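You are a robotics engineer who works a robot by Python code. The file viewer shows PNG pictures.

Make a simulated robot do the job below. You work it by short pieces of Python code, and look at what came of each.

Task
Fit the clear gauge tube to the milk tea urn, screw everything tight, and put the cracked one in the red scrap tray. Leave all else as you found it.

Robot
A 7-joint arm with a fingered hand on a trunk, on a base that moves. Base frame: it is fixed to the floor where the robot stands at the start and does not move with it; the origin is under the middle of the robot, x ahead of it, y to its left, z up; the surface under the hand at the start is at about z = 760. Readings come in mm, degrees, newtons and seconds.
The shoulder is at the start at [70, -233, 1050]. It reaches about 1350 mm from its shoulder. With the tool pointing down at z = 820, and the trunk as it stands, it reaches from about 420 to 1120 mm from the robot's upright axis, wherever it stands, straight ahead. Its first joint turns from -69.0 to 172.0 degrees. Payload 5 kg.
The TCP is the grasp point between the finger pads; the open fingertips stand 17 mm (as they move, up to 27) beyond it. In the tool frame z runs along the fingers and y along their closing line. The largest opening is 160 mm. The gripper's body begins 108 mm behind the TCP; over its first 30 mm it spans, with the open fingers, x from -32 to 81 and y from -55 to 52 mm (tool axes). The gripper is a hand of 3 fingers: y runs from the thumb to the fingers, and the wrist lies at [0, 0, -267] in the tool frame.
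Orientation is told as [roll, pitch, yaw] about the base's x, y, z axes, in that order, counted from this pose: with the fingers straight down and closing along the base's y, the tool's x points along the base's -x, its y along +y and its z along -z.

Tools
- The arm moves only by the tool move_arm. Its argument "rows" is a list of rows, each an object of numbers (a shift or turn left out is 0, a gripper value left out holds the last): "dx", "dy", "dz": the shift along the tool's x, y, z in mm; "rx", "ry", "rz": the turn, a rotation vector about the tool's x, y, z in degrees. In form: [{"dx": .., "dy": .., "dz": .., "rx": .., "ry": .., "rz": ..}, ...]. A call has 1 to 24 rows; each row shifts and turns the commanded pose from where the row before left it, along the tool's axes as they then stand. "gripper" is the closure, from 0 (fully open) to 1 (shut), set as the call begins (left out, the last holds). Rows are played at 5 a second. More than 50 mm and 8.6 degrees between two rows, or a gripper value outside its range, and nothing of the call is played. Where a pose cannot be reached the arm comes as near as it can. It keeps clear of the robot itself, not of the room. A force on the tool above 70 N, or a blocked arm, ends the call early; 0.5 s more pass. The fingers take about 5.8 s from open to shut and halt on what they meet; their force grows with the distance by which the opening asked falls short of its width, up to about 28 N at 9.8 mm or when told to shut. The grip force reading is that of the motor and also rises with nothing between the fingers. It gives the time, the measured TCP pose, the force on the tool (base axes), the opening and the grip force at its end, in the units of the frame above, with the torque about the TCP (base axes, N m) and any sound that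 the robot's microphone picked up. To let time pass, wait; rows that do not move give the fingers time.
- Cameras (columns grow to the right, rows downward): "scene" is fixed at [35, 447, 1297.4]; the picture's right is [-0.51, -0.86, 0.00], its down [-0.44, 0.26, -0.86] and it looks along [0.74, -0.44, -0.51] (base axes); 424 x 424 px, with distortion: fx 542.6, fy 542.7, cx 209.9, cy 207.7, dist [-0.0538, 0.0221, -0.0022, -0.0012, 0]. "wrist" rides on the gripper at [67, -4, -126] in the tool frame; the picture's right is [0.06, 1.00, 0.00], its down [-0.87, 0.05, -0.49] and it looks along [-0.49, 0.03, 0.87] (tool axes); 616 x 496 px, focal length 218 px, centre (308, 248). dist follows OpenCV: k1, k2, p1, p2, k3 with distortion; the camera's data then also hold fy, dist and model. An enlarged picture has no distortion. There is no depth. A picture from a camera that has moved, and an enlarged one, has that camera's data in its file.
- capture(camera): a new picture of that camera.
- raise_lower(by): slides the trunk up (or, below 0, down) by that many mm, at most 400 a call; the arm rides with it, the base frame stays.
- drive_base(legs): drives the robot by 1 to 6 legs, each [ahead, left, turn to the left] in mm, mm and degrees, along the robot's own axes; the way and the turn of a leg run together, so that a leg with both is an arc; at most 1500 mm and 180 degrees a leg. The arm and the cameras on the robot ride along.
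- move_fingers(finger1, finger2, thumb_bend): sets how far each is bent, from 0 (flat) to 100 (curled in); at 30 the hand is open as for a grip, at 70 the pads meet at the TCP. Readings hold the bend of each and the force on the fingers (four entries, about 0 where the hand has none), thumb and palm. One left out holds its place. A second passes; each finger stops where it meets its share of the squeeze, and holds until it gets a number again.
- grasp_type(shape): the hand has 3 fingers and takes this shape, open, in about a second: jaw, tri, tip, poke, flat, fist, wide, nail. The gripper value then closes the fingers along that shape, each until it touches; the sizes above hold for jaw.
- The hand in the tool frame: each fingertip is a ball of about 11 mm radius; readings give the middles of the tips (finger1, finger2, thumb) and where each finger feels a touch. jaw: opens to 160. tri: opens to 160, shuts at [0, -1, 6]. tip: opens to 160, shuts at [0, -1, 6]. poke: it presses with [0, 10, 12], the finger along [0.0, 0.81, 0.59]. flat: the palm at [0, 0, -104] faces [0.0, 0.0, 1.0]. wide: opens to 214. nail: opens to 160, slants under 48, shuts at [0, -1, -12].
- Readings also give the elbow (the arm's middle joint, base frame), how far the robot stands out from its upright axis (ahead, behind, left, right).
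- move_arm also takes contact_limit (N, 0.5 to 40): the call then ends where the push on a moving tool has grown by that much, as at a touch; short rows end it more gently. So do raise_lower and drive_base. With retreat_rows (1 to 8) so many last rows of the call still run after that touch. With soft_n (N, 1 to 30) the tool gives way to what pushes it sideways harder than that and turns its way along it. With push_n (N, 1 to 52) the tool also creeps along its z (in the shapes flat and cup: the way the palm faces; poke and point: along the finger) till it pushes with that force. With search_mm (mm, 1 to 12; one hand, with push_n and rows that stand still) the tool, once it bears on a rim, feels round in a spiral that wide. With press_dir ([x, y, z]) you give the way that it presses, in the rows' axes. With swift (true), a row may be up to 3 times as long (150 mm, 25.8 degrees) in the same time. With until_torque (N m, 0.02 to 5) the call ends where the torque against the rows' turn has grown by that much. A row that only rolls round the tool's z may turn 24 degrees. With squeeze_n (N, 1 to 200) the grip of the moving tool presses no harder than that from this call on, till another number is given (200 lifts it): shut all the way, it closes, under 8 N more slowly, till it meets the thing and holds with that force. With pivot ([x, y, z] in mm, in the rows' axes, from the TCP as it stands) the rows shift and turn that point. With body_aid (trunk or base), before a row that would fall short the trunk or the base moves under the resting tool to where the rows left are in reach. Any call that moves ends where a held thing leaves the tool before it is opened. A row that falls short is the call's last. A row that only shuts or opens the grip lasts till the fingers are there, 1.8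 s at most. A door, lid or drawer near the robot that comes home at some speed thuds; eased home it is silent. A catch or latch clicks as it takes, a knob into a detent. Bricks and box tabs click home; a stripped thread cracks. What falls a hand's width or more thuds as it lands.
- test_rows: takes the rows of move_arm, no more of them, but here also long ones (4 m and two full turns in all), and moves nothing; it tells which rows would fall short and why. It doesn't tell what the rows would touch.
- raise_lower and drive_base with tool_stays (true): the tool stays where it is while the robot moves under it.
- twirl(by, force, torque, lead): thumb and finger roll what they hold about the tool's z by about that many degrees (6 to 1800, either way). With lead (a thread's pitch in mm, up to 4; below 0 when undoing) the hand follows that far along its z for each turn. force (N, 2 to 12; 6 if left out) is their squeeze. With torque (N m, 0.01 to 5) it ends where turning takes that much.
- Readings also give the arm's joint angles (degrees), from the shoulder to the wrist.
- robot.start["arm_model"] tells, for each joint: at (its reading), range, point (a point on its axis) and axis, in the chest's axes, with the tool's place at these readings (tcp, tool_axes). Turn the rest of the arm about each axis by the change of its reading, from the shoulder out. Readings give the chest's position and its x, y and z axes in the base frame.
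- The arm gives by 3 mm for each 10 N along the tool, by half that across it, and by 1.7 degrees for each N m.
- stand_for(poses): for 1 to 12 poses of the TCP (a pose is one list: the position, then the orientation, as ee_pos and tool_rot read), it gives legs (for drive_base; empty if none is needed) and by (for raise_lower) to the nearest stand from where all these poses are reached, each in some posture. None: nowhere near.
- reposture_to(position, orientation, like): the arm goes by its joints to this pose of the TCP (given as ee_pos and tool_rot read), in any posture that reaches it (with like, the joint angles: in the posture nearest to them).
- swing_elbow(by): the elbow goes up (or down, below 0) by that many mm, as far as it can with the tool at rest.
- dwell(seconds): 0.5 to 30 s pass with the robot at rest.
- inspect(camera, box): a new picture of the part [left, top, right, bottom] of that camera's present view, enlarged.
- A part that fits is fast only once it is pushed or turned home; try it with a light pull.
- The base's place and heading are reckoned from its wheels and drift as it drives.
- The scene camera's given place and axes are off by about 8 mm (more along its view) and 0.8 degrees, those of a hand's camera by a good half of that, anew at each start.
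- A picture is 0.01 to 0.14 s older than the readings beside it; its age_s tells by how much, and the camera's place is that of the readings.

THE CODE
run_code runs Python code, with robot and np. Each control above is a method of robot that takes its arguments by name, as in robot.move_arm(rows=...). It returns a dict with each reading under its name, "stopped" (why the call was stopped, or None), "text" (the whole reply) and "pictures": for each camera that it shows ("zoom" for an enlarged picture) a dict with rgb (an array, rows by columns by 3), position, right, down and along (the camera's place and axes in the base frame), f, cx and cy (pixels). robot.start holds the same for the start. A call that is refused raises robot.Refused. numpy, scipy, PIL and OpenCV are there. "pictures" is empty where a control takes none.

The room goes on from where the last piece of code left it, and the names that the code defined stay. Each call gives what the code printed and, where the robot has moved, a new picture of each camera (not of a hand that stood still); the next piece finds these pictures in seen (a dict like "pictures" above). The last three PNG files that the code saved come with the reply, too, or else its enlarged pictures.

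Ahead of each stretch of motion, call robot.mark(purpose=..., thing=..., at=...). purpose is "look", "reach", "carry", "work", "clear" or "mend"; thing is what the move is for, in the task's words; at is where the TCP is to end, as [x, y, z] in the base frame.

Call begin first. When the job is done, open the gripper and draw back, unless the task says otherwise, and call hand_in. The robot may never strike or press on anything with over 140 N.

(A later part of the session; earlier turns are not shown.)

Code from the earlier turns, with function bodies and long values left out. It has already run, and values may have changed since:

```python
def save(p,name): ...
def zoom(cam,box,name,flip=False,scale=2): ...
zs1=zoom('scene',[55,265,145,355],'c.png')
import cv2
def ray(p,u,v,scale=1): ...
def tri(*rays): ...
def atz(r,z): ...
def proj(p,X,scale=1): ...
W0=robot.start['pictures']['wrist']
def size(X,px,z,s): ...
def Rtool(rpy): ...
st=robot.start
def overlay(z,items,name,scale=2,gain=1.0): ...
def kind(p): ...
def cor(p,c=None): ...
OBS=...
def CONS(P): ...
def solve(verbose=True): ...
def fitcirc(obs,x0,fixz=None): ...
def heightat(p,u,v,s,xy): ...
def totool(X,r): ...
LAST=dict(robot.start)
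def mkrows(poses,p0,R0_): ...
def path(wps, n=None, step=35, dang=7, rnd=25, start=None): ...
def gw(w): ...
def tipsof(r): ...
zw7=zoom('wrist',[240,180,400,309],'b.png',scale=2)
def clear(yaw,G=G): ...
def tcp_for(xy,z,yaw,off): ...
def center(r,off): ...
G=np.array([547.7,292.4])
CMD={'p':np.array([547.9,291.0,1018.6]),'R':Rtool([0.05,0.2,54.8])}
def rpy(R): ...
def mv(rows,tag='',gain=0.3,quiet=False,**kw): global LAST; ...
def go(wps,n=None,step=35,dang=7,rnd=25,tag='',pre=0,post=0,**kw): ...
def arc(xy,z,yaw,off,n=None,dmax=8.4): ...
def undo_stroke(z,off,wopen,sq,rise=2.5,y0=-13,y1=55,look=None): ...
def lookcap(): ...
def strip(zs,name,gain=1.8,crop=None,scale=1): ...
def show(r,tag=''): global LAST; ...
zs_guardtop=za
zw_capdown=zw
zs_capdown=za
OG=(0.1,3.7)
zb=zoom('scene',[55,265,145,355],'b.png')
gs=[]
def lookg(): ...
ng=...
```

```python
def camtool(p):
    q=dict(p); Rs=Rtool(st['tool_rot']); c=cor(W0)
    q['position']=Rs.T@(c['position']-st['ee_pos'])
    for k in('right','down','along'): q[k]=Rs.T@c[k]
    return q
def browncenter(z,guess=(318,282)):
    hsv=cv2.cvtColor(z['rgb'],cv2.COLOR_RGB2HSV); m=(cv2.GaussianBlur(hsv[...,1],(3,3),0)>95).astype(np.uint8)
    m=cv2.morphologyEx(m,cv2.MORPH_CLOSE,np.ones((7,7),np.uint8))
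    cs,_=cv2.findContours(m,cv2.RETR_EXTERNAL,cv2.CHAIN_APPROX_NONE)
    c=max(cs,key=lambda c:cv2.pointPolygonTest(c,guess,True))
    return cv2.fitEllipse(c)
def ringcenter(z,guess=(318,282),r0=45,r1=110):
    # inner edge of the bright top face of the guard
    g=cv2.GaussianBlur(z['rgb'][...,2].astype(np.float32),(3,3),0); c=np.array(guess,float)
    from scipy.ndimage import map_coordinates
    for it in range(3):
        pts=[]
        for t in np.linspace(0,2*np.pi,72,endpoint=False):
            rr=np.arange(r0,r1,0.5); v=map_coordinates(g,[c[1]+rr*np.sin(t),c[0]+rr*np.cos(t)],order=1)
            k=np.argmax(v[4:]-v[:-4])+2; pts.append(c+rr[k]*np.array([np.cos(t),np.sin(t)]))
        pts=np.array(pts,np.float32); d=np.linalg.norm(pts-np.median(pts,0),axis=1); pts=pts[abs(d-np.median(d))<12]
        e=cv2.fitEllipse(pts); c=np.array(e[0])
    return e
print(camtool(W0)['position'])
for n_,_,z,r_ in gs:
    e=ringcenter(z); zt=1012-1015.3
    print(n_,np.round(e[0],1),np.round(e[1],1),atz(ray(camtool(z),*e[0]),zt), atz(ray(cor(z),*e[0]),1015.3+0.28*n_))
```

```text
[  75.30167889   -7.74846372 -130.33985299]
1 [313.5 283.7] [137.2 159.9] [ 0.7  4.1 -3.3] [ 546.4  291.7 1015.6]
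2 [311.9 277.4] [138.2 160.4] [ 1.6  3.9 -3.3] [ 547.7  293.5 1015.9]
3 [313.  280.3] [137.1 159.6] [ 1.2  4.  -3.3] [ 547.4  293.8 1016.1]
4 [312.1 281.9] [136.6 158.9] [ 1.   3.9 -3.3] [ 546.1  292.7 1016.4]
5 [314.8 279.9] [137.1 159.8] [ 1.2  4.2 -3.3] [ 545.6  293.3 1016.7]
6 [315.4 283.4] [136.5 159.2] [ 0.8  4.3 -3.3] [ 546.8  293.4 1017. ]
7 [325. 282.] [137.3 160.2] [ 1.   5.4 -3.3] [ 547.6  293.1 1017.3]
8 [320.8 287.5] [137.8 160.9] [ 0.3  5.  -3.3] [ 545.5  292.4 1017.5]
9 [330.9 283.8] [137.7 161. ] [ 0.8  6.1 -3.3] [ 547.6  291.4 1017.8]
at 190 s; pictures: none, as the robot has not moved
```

```python
REF=np.array([1.0,4.0])
def recentre(z,ztop):
    e=ringcenter(z); o=atz(ray(camtool(z),*e[0]),CMD['p'][2]-ztop)[:2]-REF
    if np.linalg.norm(o)<4:
        c=G-(CMD['R']@np.r_[o,0])[:2]; now=(CMD['p']+CMD['R']@[OG[0],OG[1],0])[:2]
        CMD['p'][:2]+=c-now
    print('   off',o.round(1))
CMD['p']-=Rtool([0,0,-13])@np.array([-0.2,2.1,0])
def lookg():
    z=robot.inspect(camera='wrist',box=[268,205,371,288])['pictures']['zoom']
    gs.append((ng,robot.inspect(camera='scene',box=[55,265,145,355])['pictures']['zoom'],z,dict(LAST))); recentre(z,1015.3+0.28*ng)
for i in range(8):
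    r=undo_stroke(1012+0.28*ng,OG,27,14,rise=3.0,look=lookg); ng+=1
    if r['stopped'] or r['mean force'][2]>-2.2 or np.hypot(*r['mean force'][:2])>7: break
print(ng)
strip([c[1] for c in gs[-4:]],'a.png',crop=(100,0,350,300),scale=1.6,gain=1.4)
zoom('scene',[55,265,145,355],'b.png');
```

```text
back err[-0.   0.7  0.3] t 193.8 pos [546.9, 289.6, 1015.3] rot [0.1, -0.3, -13.2] F [-0.2, 0.8, 0.5] M [0.01, 0.02, 0.0] w 28.1 ff [0.0, 0.0, 0.1, 0.0] stop None
   off [-0.2 -0.8]
turn err[-0.5 -1.  -1.1] t 196.9 pos [549.7, 289.9, 1015.6] rot [0.0, 0.4, 55.2] F [-3.53, -1.73, -3.7] M [0.03, 0.05, 0.02] w 11.7 ff [7.9, 7.1, 10.3, 0.0] stop None
   c [ 546.6  291.9 1015.6] rose 0.3
back err[-0.3 -0.2  0.1] t 201.1 pos [546.7, 288.6, 1015.2] rot [0.0, 0.0, -13.0] F [0.1, 0.0, 0.1] M [-0.01, -0.02, -0.01] w 26.7 ff [0.0, 0.1, 0.0, 0.0] stop None
   off [-0.2 -0.2]
turn err[ 0.7 -0.1 -0.7] t 204.0 pos [550.9, 290.6, 1016.0] rot [0.0, 0.1, 55.1] F [-2.61, 0.97, -4.49] M [0.02, 0.06, -0.03] w 13.8 ff [7.9, 7.7, 9.1, 0.2] stop None
   c [ 547.8  292.6 1016. ] rose 0.8
back err[0.4 0.8 0. ] t 208.2 pos [547.5, 289.5, 1015.1] rot [0.1, 0.0, -13.0] F [0.7, -0.3, -1.0] M [0.0, 0.02, -0.01] w 26.9 ff [0.0, 0.1, 0.0, 0.1] stop None
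   off [-0.4 -0.6]
turn err[ 0.7  0.5 -1.7] t 211.3 pos [551.2, 291.8, 1015.8] rot [0.0, 0.2, 54.8] F [-0.3, 1.86, -2.74] M [0.04, 0.03, -0.06] w 12.8 ff [7.6, 5.9, 10.3, 0.1] stop None
   c [ 548.1  293.9 1015.8] rose 0.7
back err[ 0.2 -1.5  0.7] t 214.4 pos [547.1, 287.3, 1016.3] rot [0.0, 0.2, -13.0] F [-0.4, 0.3, -0.2] M [-0.01, 0.0, 0.01] w 26.4 ff [0.1, 0.1, 0.1, 0.0] stop None
   off [0.2 0.7]
turn err[ 0.9  0.6 -1.5] t 217.6 pos [552.1, 290.8, 1016.2] rot [0.0, 0.3, 55.0] F [2.2, 3.59, -3.49] M [0.03, -0.04, -0.1] w 13.0 ff [5.5, 8.8, 11.2, 0.0] stop None
   c [ 549.   292.8 1016.2] rose -0.1
back err[ 0.5 -1.  -0.8] t 221.8 pos [547.5, 287.8, 1015.0] rot [0.1, -0.1, -12.8] F [0.4, 0.2, -0.4] M [-0.01, 0.01, -0.01] w 27.9 ff [0.0, 0.0, 0.1, 0.1] stop None
   off [-0.2  0.6]
turn err[-0.4  0.3 -0.1] t 224.9 pos [550.1, 290.6, 1017.6] rot [0.0, 0.3, 55.4] F [0.29, 3.12, -3.75] M [-0.02, -0.02, -0.04] w 13.7 ff [6.1, 7.8, 10.2, 0.0] stop None
   c [ 547.   292.6 1017.6] rose 2.6
back err[0.9 0.1 0.2] t 228.6 pos [548.0, 288.8, 1016.2] rot [-0.1, -0.1, -12.9] F [0.6, -0.2, -0.6] M [0.01, -0.02, -0.02] w 27.4 ff [0.0, 0.0, 0.1, 0.0] stop None
   off [ 0.8 -0.6]
turn err[ 0.4 -0.  -1.8] t 231.8 pos [551.6, 291.0, 1016.1] rot [0.1, 0.0, 55.2] F [-3.33, 1.75, -4.36] M [0.02, 0.05, -0.04] w 13.1 ff [7.7, 6.8, 8.7, 0.0] stop None
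   c [ 548.5  293.  1016.1] rose -0.1
back err[-0.5  1.4  0.4] t 236.0 pos [546.5, 290.0, 1017.0] rot [-0.1, 0.0, -13.1] F [0.2, -0.9, 0.4] M [-0.01, -0.01, 0.04] w 28.0 ff [0.0, 0.1, 0.0, 0.0] stop None
   off [-0.1 -0.3]
turn err[-0.3 -0.5 -0.8] t 239.2 pos [550.6, 290.0, 1017.3] rot [0.0, -0.1, 55.0] F [0.95, -1.09, -4.82] M [0.01, -0.01, 0.0] w 12.6 ff [5.1, 7.3, 10.9, 0.0] stop None
   c [ 547.5  292.  1017.3] rose 0.3
back err[-0.2  0.9  0.1] t 242.5 pos [546.7, 289.7, 1016.6] rot [-0.2, 0.0, -13.1] F [-0.4, -0.1, -0.8] M [0.0, 0.01, 0.0] w 26.0 ff [0.1, 0.1, 0.1, 0.0] stop None
   off [-0.8 -0.5]
turn err[ 1.3 -1.8 -1.1] t 245.6 pos [551.4, 289.3, 1018.6] rot [0.1, 0.3, 54.9] F [-0.15, 0.39, -0.32] M [0.04, 0.03, -0.03] w 13.5 ff [6.1, 8.0, 11.6, 0.1] stop None
   c [ 548.3  291.3 1018.6] rose 2.0
18
at 246 s; pictures: scene, wrist, a.png, b.png
```

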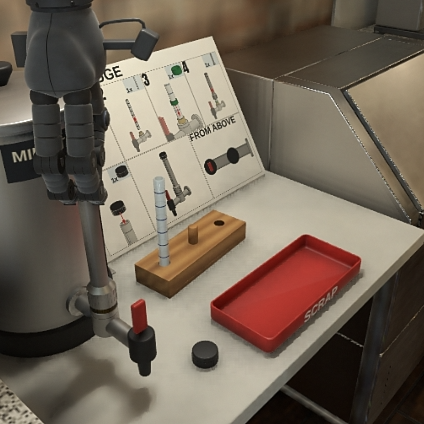

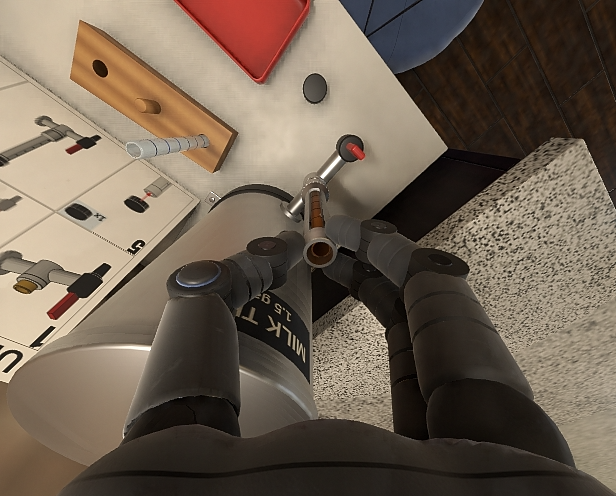

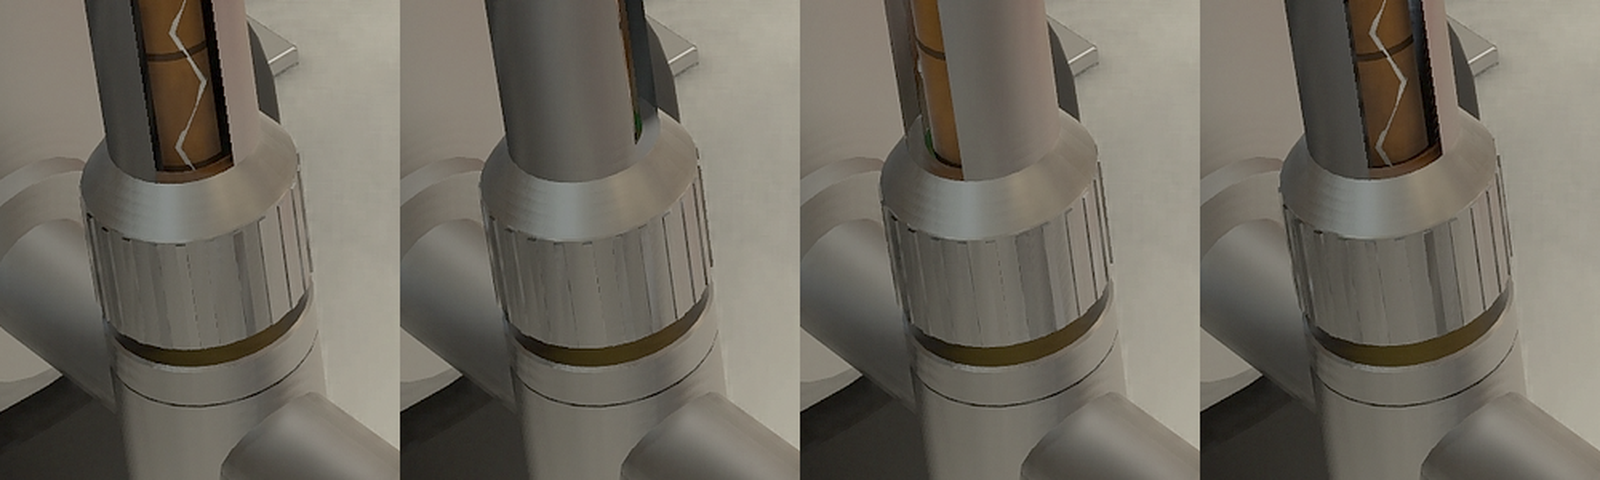

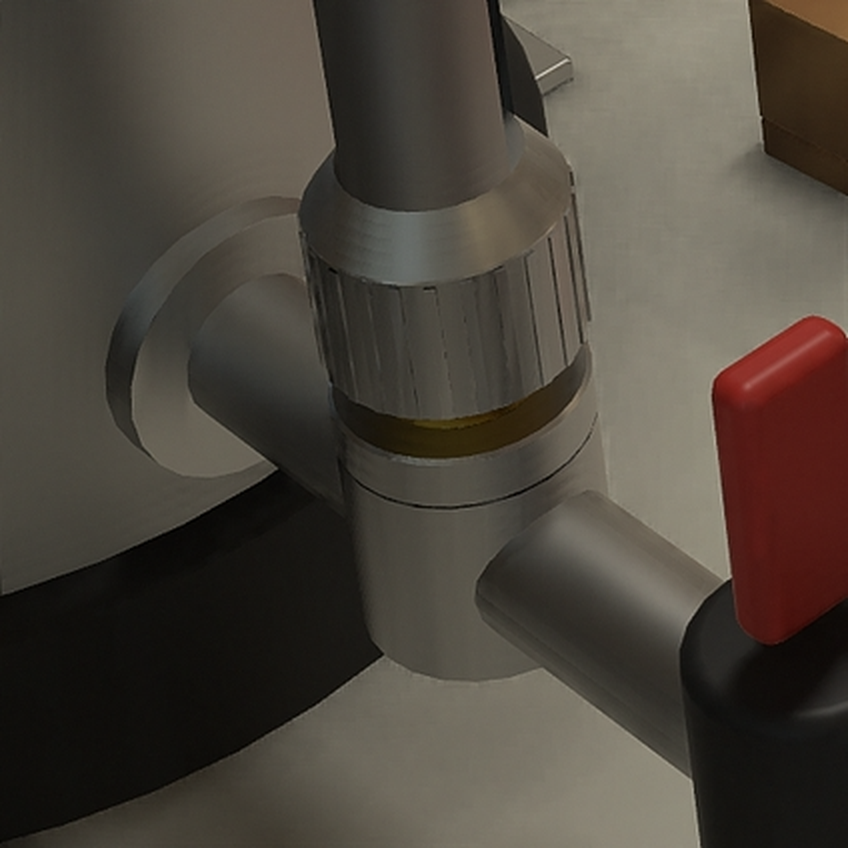

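```python
rg=dict(LAST); print(CMD['p'],rpy(CMD['R']))
zw8=zoom('wrist',[60,15,250,178],'a.png',scale=2)
zw_guardheld=zoom('wrist',[250,160,390,273],'b.png',scale=1.5)
print(robot.test_rows(rows=[{'dz':-20}]*10)['text'])
```

```text
[ 550.1211331   291.02743099 1019.76765492] [-8.84199043e-03  2.12406929e-02  5.49864178e+01]
every row is in reach
fingertips at the last pose, as now bent (base frame): [[529.0, 288.0, 1213.0], [545.0, 313.0, 1213.0], [564.0, 281.0, 1215.0]]
at 246 s; pictures: scene, wrist, a.png, b.png
```

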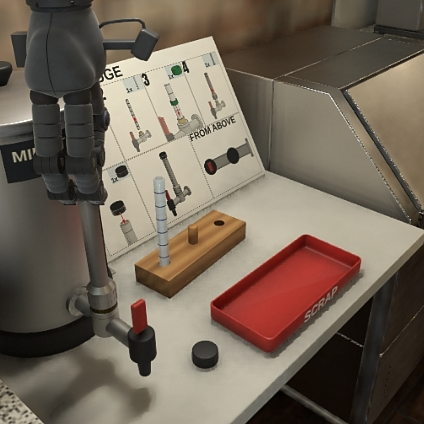

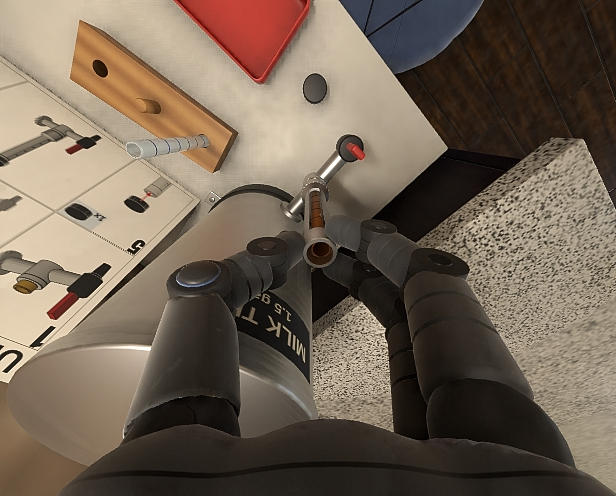

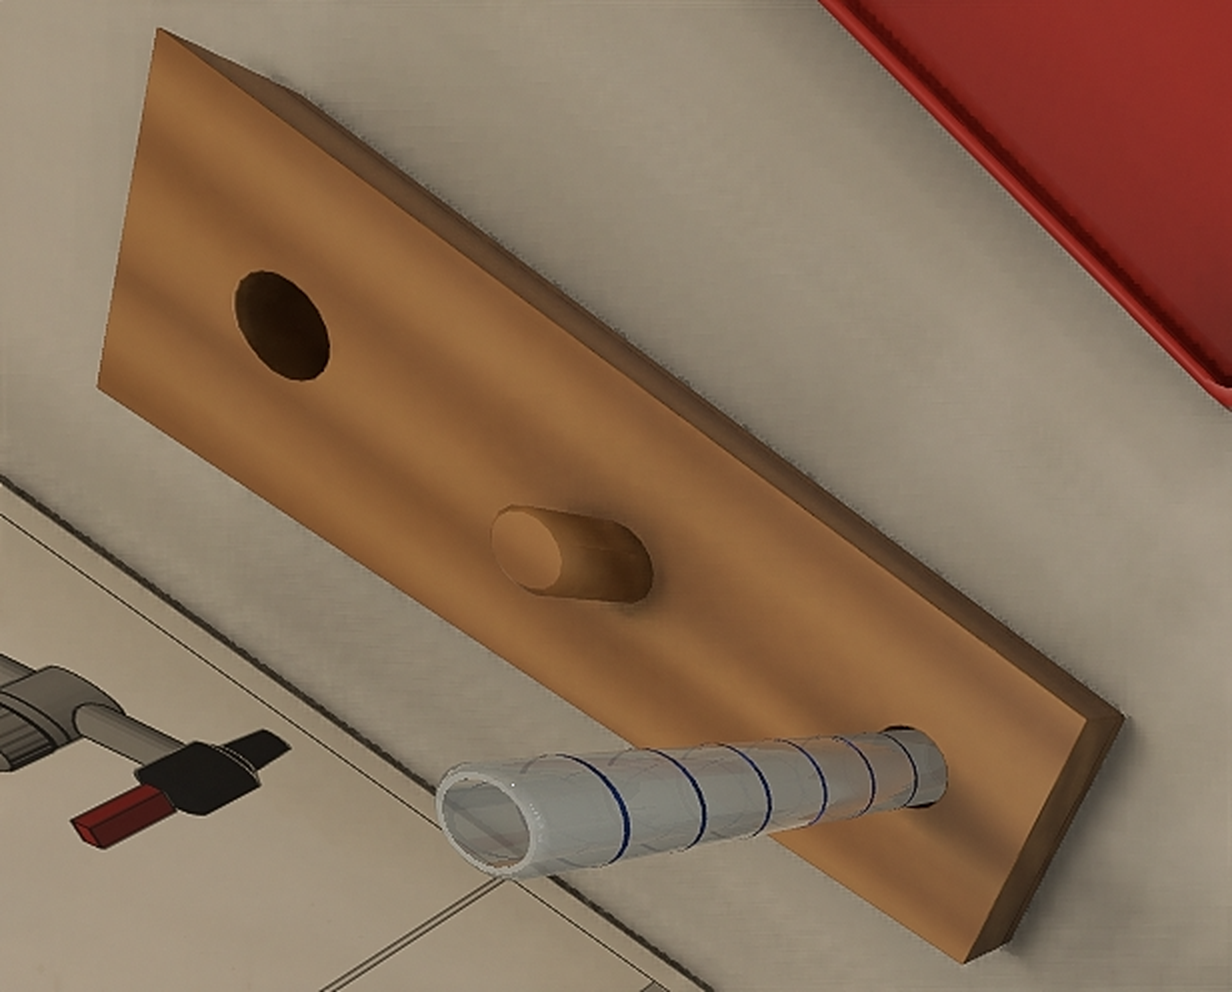

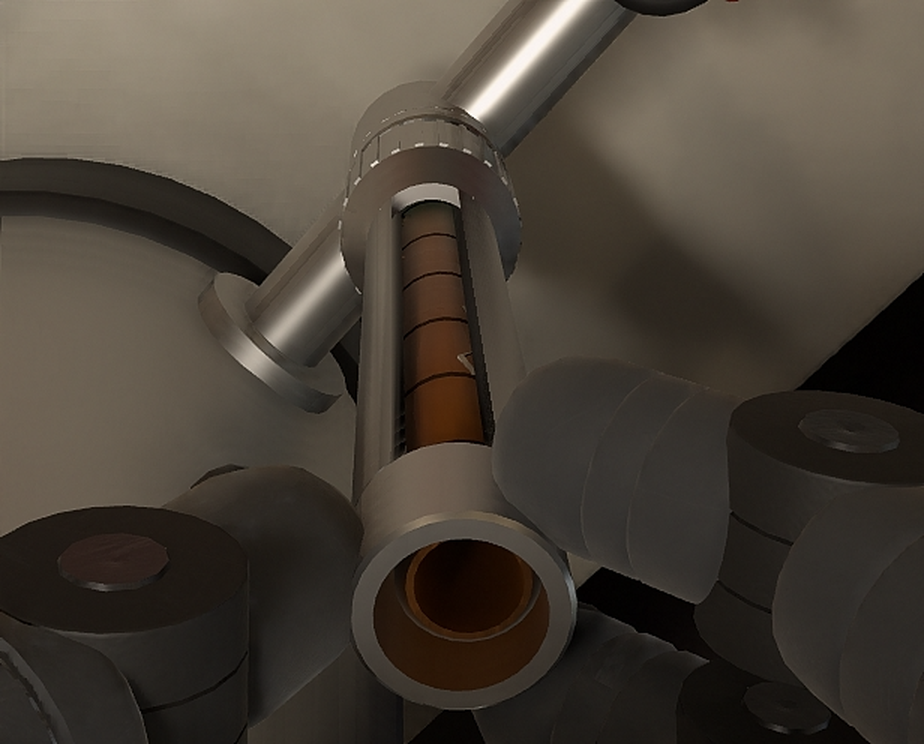

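```python
OBS+=[('hole',zw8,282,325,2,1.2),('pegtop',zw8,526,548,2,1.2),('tubetop',zw8,486,819,2,1.2),('c1',zw8,1086,721,2,1.2),('c2',zw8,963,964,2,1.2),('c3',zw8,97,385,2,1.2),('c4',zw8,158,27,2,1.2),('c1b',zw8,1126,716,2,1.2)]
OBS+=[('capdown',zs_capdown,424,233,2,0.7),('capdown',zw_capdown,443,377,1.5,1.0),('capdown',seen['wrist'],315.5,89.5,1,2)]
OBS+=[('gtop',zs_guardtop,386,288,2,0.4)]+[('gtop',g[2],*ringcenter(g[2])[0],1,1.3) for g in gs[:4]]
OBS+=[('cap',zw7,570,387,2,1.2)]
def CONS(P):
    r=[]
    zs=[P[k][2] for k in('c1','c2','c3','c4','hole','tubehole')]
    r+=list((np.array(zs)-np.mean(zs))/0.2)
    r+=list((P['c1']-P['c1b'])[:2]/0.2)
    r.append((P['c1b'][2]-760)/1.5)
    r+=list((P['gtop'][:2]-G)/0.5)
    return r
P=solve()
robot.mark(purpose='carry',thing='gauge guard',at=[688,88,953])
r=mv([{'dz':-4},{'dz':-6}]+[{'dz':-15}]*11,contact_limit=5)
za=zoom('scene',[20,120,180,340],'a.png')
zb=zoom('scene',[55,265,145,355],'b.png')
```

```text
res c4 s [ 0.   0.5 -0.4]
res c4 w [ 0.  -0.7  0.3]
cost 16.894458146859343 s [ 1.82 -1.96 16.43 -0.06  0.11  0.68] [2.64 1.77 1.88 0.15 0.24 0.14] w [-4.01 -4.48 -8.47  0.19 -0.44 -0.03] [0.86 0.62 0.94 0.12 0.19 0.17]
c1 [614.4 170.5 792.2] [0.8 0.8 1.2]
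c1b [614.4 170.5 759. ] [0.8 0.8 1.2]
c2 [678.9 196.5 792.2] [1.1 1.  1.2]
c3 [753.6   9.9 792.2] [1.6 1.6 1.2]
c4 [687.5 -14.4 792.3] [1.5 1.5 1.2]
cap [ 546.9  291.7 1021.3] [1.2 0.8 1.6]
capdown [482.9 187.9 777.2] [0.9 0.7 1.4]
gtop [ 547.6  292.2 1015.3] [0.5 0.4 0.7]
hole [710.   24.7 792.2] [1.5 1.4 1.2]
lever [482.3 272.2 894.1] [1.2 1.  1.9]
pegtop [684.   90.2 822.5] [1.4 1.2 1.4]
tray1 [543.1 143.5 787. ] [3.  2.4 5. ]
tray2 [442.3 115.2 788.2] [2.3 2.5 4.6]
tray3 [ 511.7 -118.2  781.9] [3.1 4.9 5.3]
tray4 [612.4 -84.4 786.5] [4.3 5.1 6. ]
tubehole [657.6 155.9 792.2] [1.  1.  1.2]
tubetop [657.2 156.3 938.7] [1.2 0.8 1.1]
 err[0.5 0.2 0.2] t 253.0 pos [550.5, 291.3, 1194.5] rot [0.1, 0.2, 55.2] F [-0.6, -0.3, -1.5] M [0.01, 0.03, 0.0] w 13.6 ff [6.0, 8.6, 12.3, 0.0] stop None
at 253 s; pictures: scene, wrist, a.png, b.png
```

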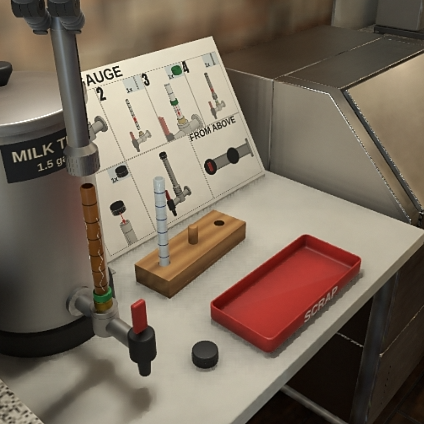

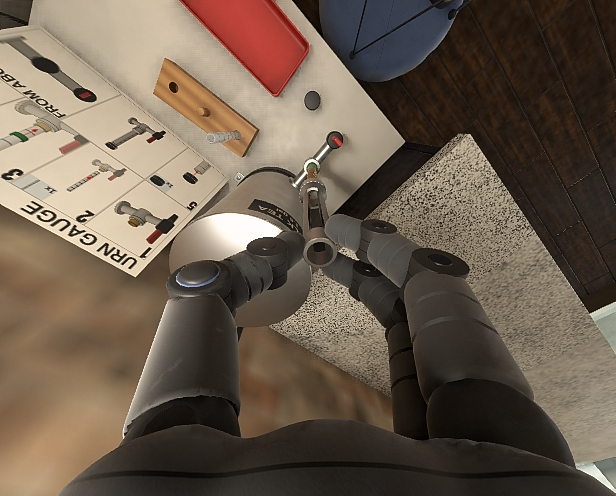

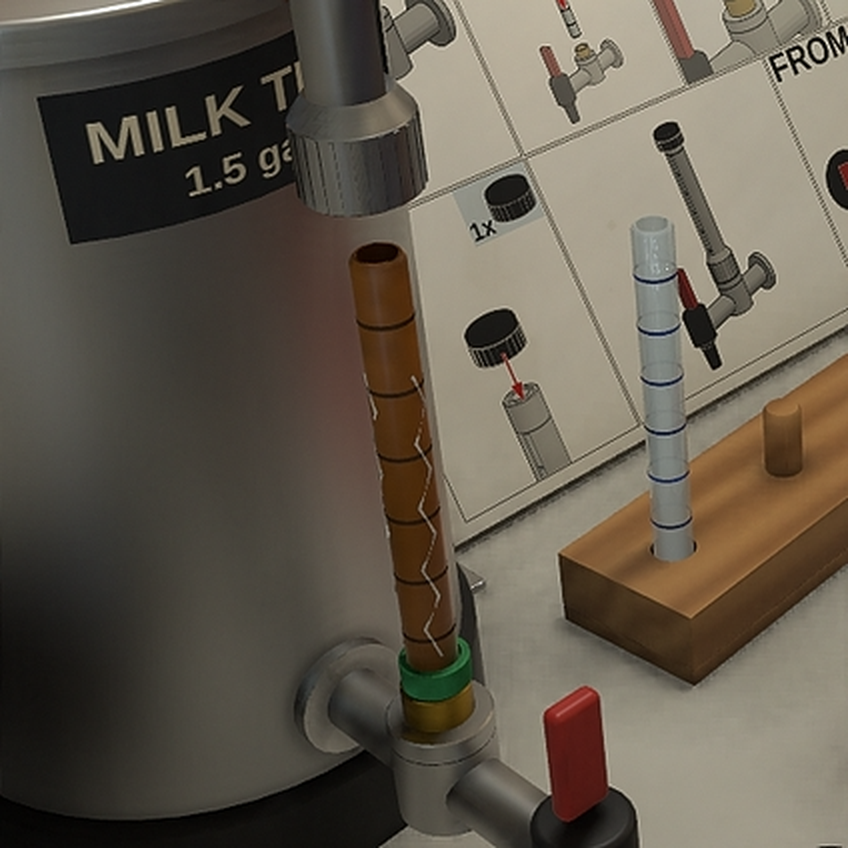

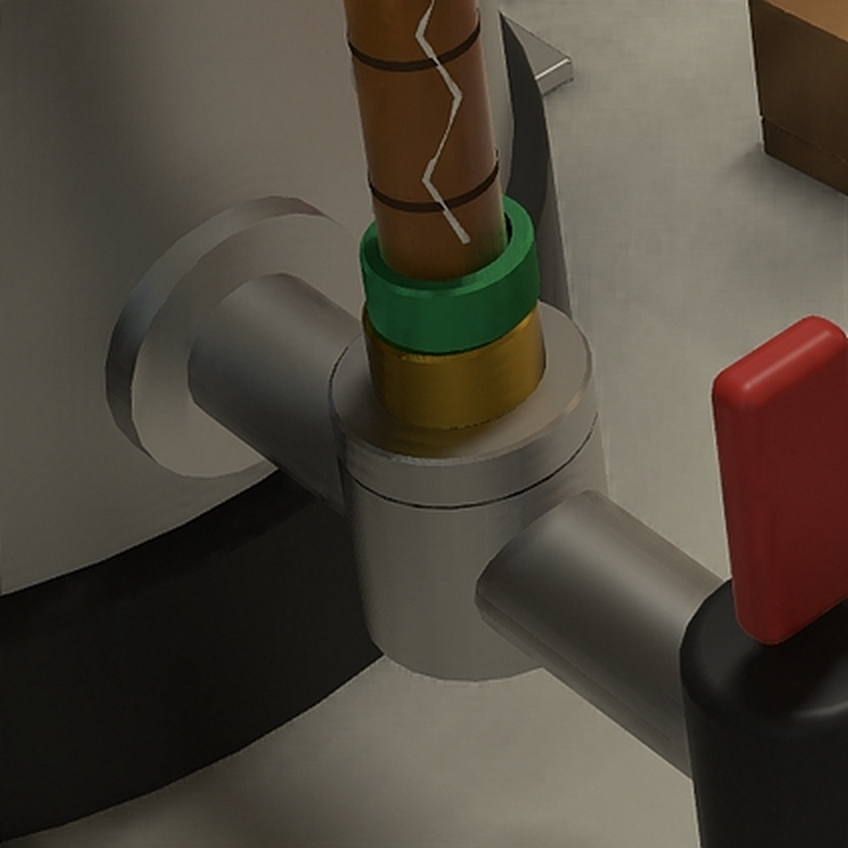

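```python
zs_ring0=zb; zs_guardup=za
print('nut',heightat(za,296,191,2,G),heightat(za,428,178,2,G),'tube top',heightat(za,377,254,2,G))
print('ring top',heightat(zb,448,240,2,G),'ring L/R',heightat(zb,360,255,2,G),heightat(zb,536,228,2,G),'brass top',heightat(zb,453,302,2,G),'collar',heightat(zb,462,377,2,G))
PEG=P['pegtop'][:2]
TP=tcp_for(PEG,1000,55,OG)
wps=[(np.r_[TP[:2],1150],[0,0,55]),(TP,[0,0,55])]
t=robot.test_rows(rows=path(wps,start=(CMD['p'],rpy(CMD['R'])),rnd=50,step=28))['text'];print(t)
if t.startswith('every'):
    r=go(wps,rnd=50,step=28,gain=0.4)
    za=zoom('scene',[150,185,240,275],'a.png'); overlay(cor(za),[('circ',np.r_[PEG,836.5],17.3),('circ',P['pegtop'],7.6)],'a.png')
    zb=zoom('wrist',[262,140,365,223],'b.png'); overlay(cor(zb),[('circ',np.r_[PEG,836.5],17.3),('circ',P['pegtop'],7.6),('circ',P['hole'],9),('circ',P['tubehole'],9)],'b.png',scale=1.5)
```

```text
nut (np.float64(1038.8), 17.3) (np.float64(1037.9), -17.7) tube top (np.float64(1016.4), -1.4)
ring top (np.float64(874.0), -1.5) ring L/R (np.float64(874.2), 9.6) (np.float64(873.8), -12.7) brass top (np.float64(863.8), -1.0) collar (np.float64(851.2), -0.8)
every row is in reach
fingertips at the last pose, as now bent (base frame): [[666.0, 85.0, 994.0], [683.0, 109.0, 994.0], [702.0, 78.0, 996.0]]
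 err[-0.1 -0.6  0.5] t 257.3 pos [687.0, 87.6, 1000.2] rot [0.1, 0.1, 55.2] F [0.4, -0.2, -1.1] M [-0.02, -0.01, -0.01] w 13.6 ff [5.8, 8.6, 12.3, 0.0] stop None
at 257 s; pictures: scene, wrist, a.png, b.png
```

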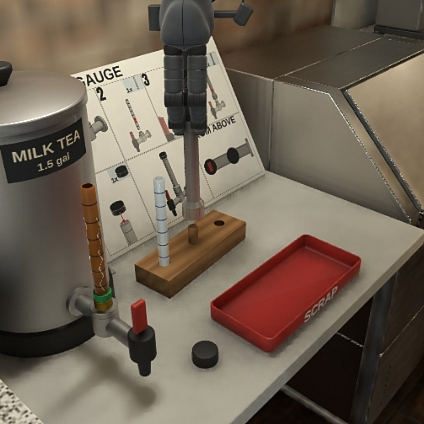

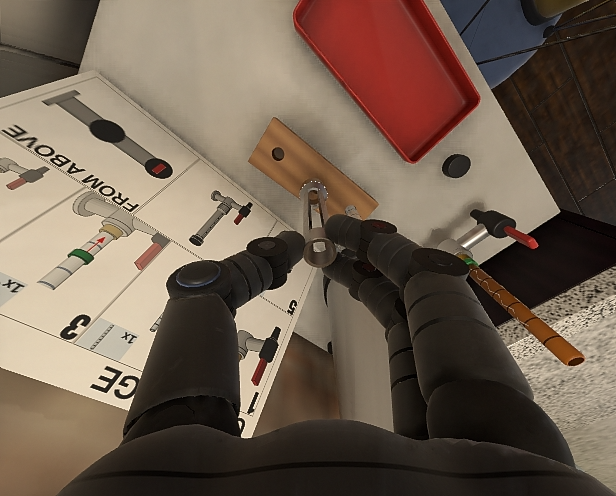

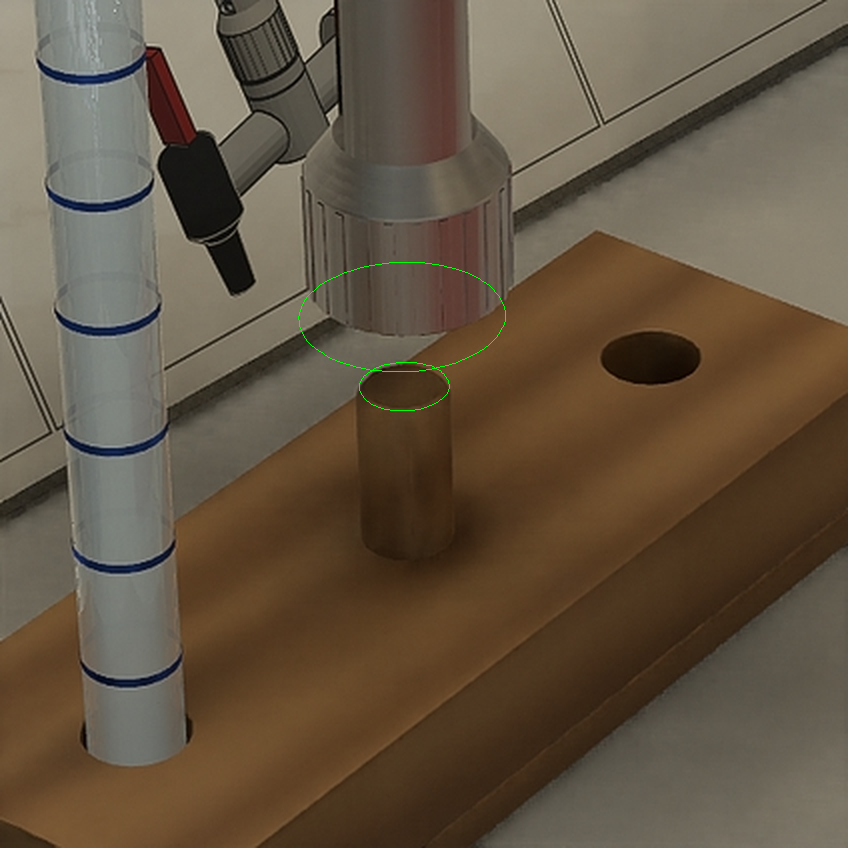

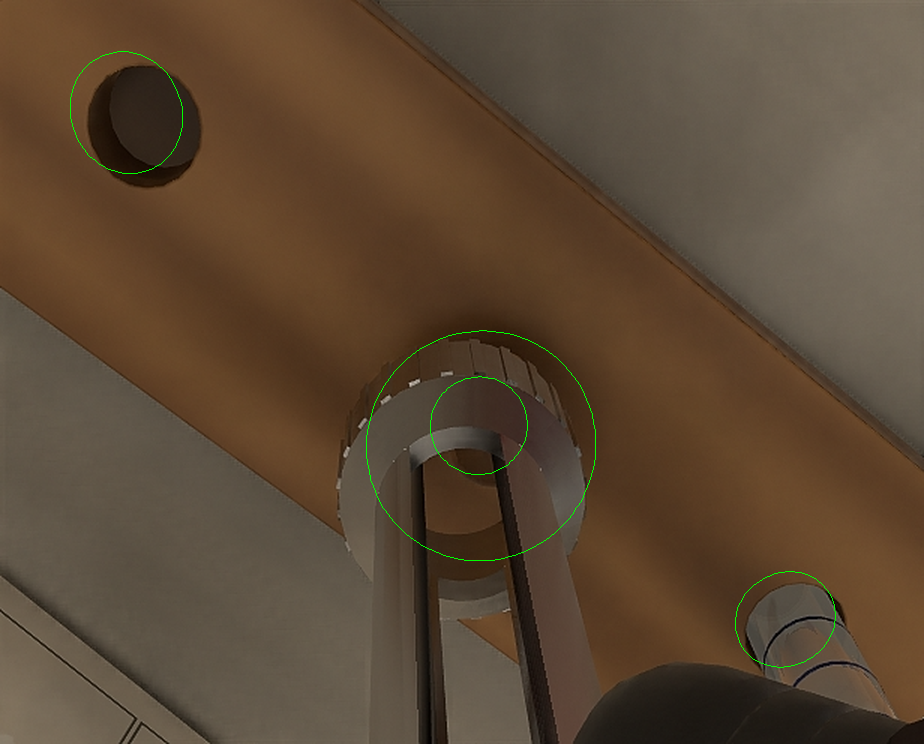

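```python
zw9=zb
r=mv([{'dy':2.4,'dx':-0.6,'dz':3},{'dy':2.4,'dx':-0.6,'dz':5}]+[{'dz':5}]*6+[{'dz':2}]*8,contact_limit=3)
za=zoom('scene',[150,185,240,275],'a.png')
zb=zoom('wrist',[262,140,365,223],'b.png',scale=1.5)
```

```text
err[0.4 0.6 8.2] t 260.6 pos [684.2, 92.2, 954.3] rot [0.1, 0.1, 55.2] F [0.9, -0.5, -0.3] M [-0.01, 0.03, 0.01] w 14.0 ff [6.3, 9.0, 12.9, 0.0] stop stopped in row 14: the force on the tool changed by as much as was asked; the commanded pose now lies on the row's line, as far along as the tool got
      {'stopped in row 14': "the force on the tool changed by as much as was asked; the commanded pose now lies on the row's line, as far along as the tool got"}
at 261 s; pictures: scene, wrist, a.png, b.png
```

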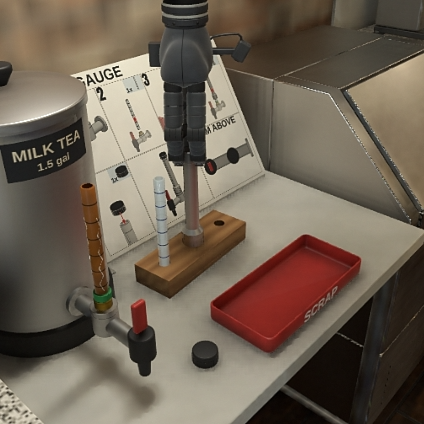

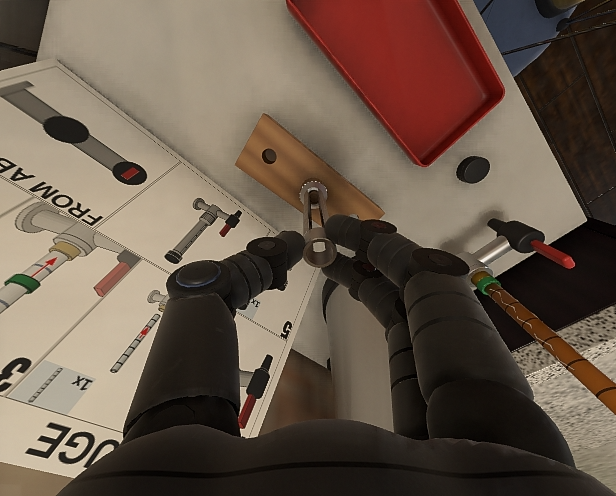

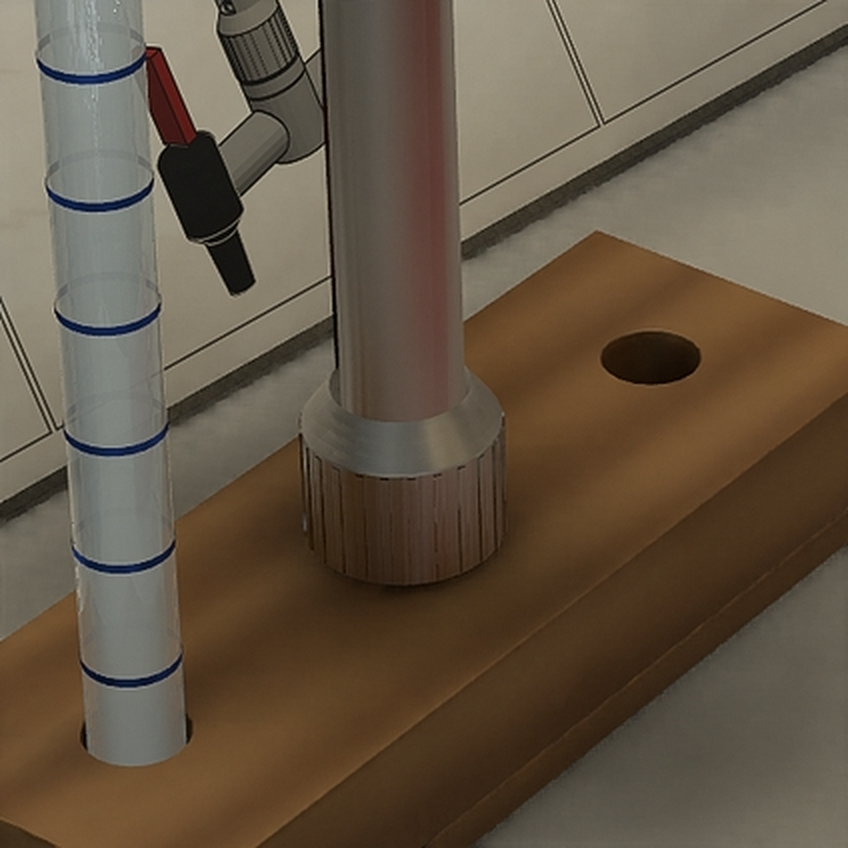

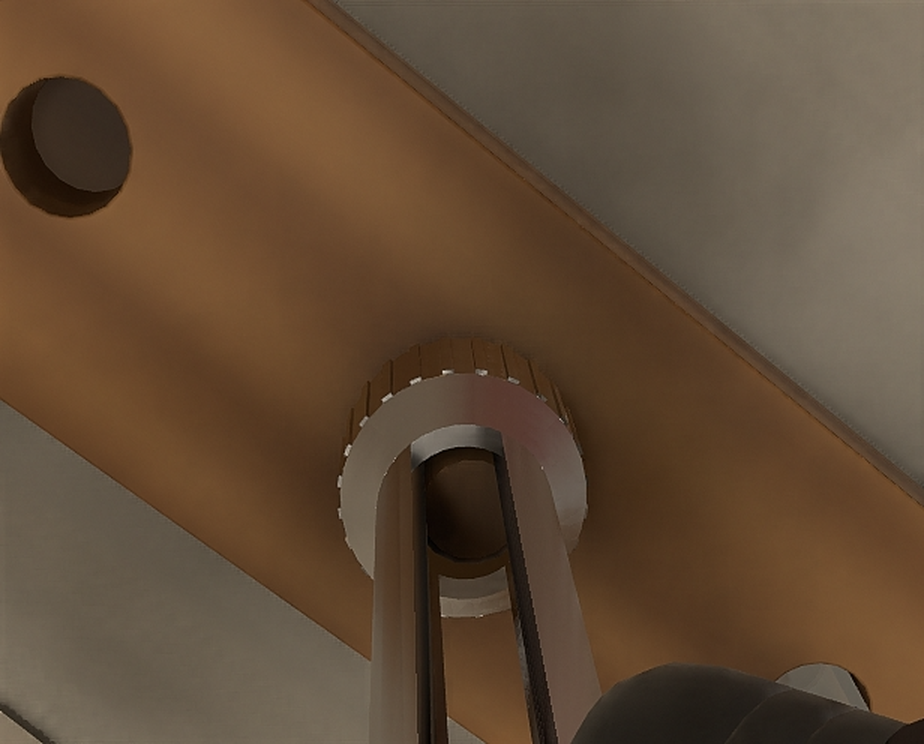

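```python
guard_park=dict(p=CMD['p'].copy(),R=CMD['R'].copy()); zw10=zb
robot.mark(purpose='clear',thing='gauge guard',at=[684,92,1000])
r=mv([{}],gripper=gw(28))
zw_guardpark=zoom('wrist',[268,205,371,288],'a.png',scale=1); r_guardpark=dict(r)
print(ringcenter(zw_guardpark))
OT=(0.1,5.0)
TT=tcp_for(G+[-0.3,-0.5],1006,45,OT)
robot.mark(purpose='reach',thing='cracked gauge tube',at=[float(v) for v in TT])
p=CMD['p']
r=go([(p+[0,0,90],[0,0,55]),(np.r_[TT[:2],1062],[0,0,45]),(np.r_[TT[:2],1040],[0,0,45])],rnd=40,gain=0.4,gripper=gw(22))
zb=zoom('wrist',[262,165,365,248],'b.png'); overlay(cor(zb),[('circ',np.r_[G,1015.3],7),('circ',np.r_[G,874],11),('circ',np.r_[G,851],17)],'b.png',scale=1.5)
zc=zoom('scene',[140,140,260,260],'c.png')
```

```text
err[ 0.6 -0.4 -0.3] t 261.8 pos [684.6, 91.9, 954.1] rot [0.1, 0.1, 55.2] F [-0.12, 0.13, 0.11] M [0.02, 0.04, -0.01] w 28.0 ff [0.1, 0.0, 0.1, 0.0] stop None
((315.5079345703125, 280.0272216796875), (175.67498779296875, 184.4454345703125), 42.50212478637695)
 err[-0.4 -1.6 -2.6] t 265.1 pos [550.7, 286.9, 1037.3] rot [-0.3, 0.1, 44.8] F [0.4, 0.3, -0.4] M [-0.04, -0.01, 0.03] w 22.7 ff [0.1, 0.0, 0.0, 0.0] stop None
at 265 s; pictures: scene, wrist, a.png, b.png, c.png
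```

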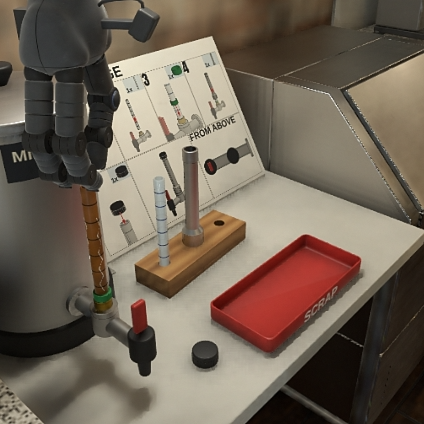

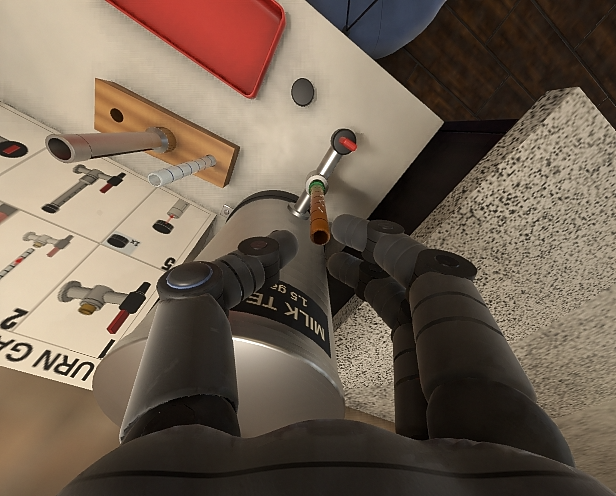

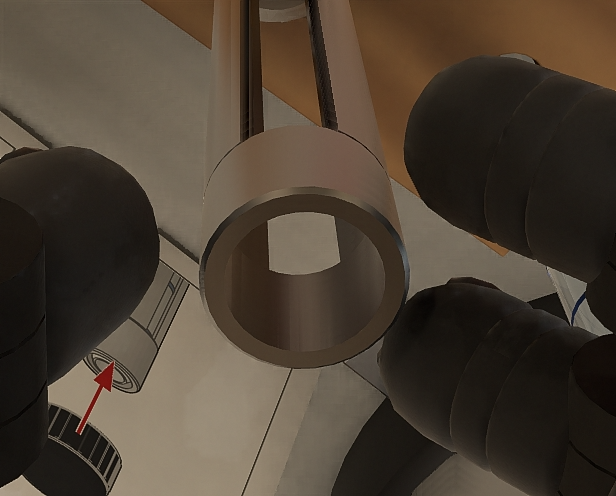

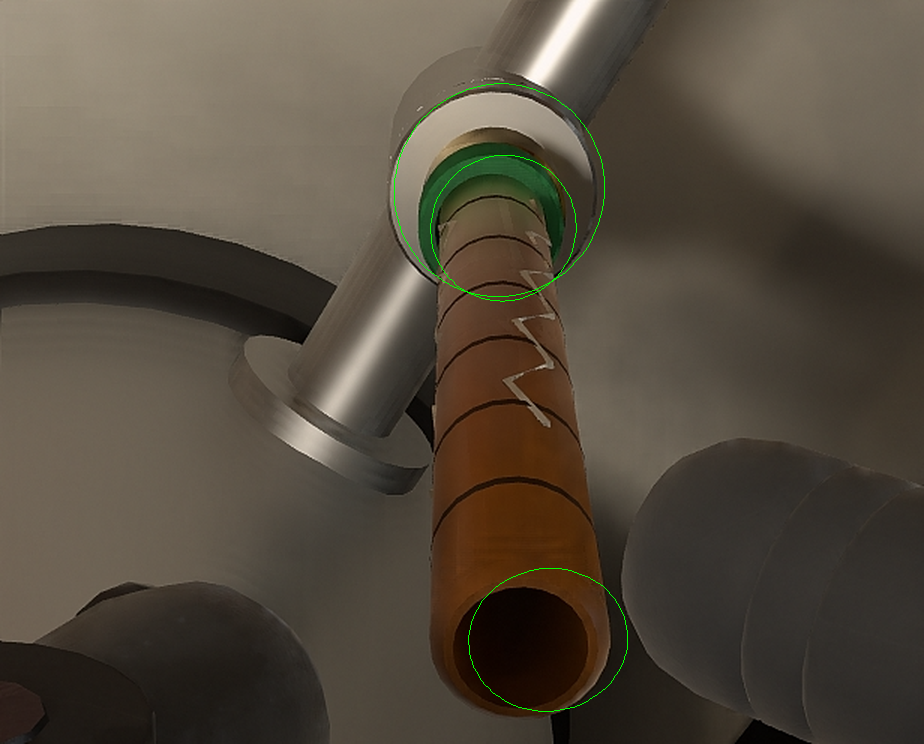

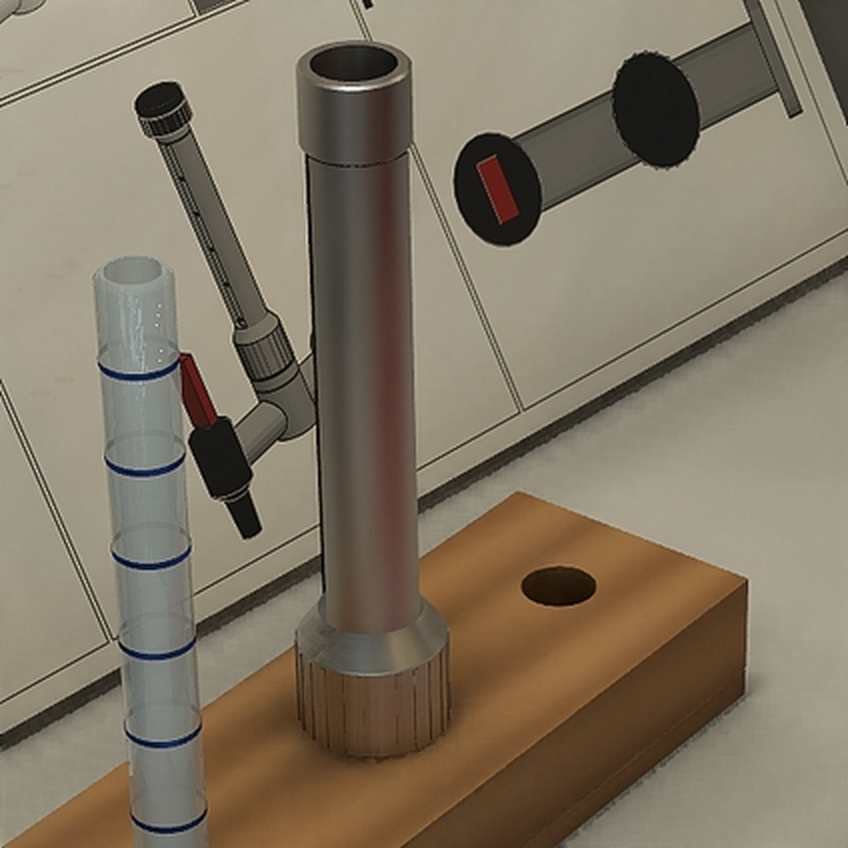

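```python
zs_guardpark=zc; zw_oldtube=zb
o=atz(ray(camtool(zb),521,647,1.5),CMD['p'][2]-1015.3); print(o)
d=o[:2]-np.array([1.0,5.3]); print(d)
h=CMD['p'][2]-1006
r=mv([{'dx':d[0],'dy':d[1],'dz':h*.2},{'dz':h*.3},{'dz':h*.3},{'dz':h*.2}],contact_limit=3)
if not r['stopped']:
    r=mv([{},{},{}],gripper=1,squeeze_n=8); print(r.get('touch'),r['fingertips'],r['grip_force'])
zb=zoom('wrist',[250,165,390,278],'b.png',scale=1.5)
```

```text
[-1.1  4.8 23.7]
[-2.1 -0.5]
 err[ 0.5 -0.5 -1. ] t 266.9 pos [553.1, 288.4, 1004.9] rot [-0.3, 0.1, 44.8] F [-1.0, 0.0, -0.4] M [0.02, 0.01, 0.03] w 22.7 ff [0.0, 0.0, 0.1, 0.0] stop None
 err[ 0.4 -0.4 -0.9] t 268.9 pos [553.1, 288.4, 1004.9] rot [-0.3, 0.1, 44.8] F [-0.31, 0.03, -0.16] M [0.0, 0.03, 0.0] w 4.4 ff [2.6, 3.1, 4.4, 0.0] stop None
[[7.2, 7.5, 6.0], [-6.5, 6.5, 6.2], [-1.0, -5.0, 4.7]] [[14.8, 10.7, 6.2], [-15.2, 10.9, 5.7], [-0.2, -13.3, 4.2]] 6.6
at 269 s; pictures: scene, wrist, b.png
```

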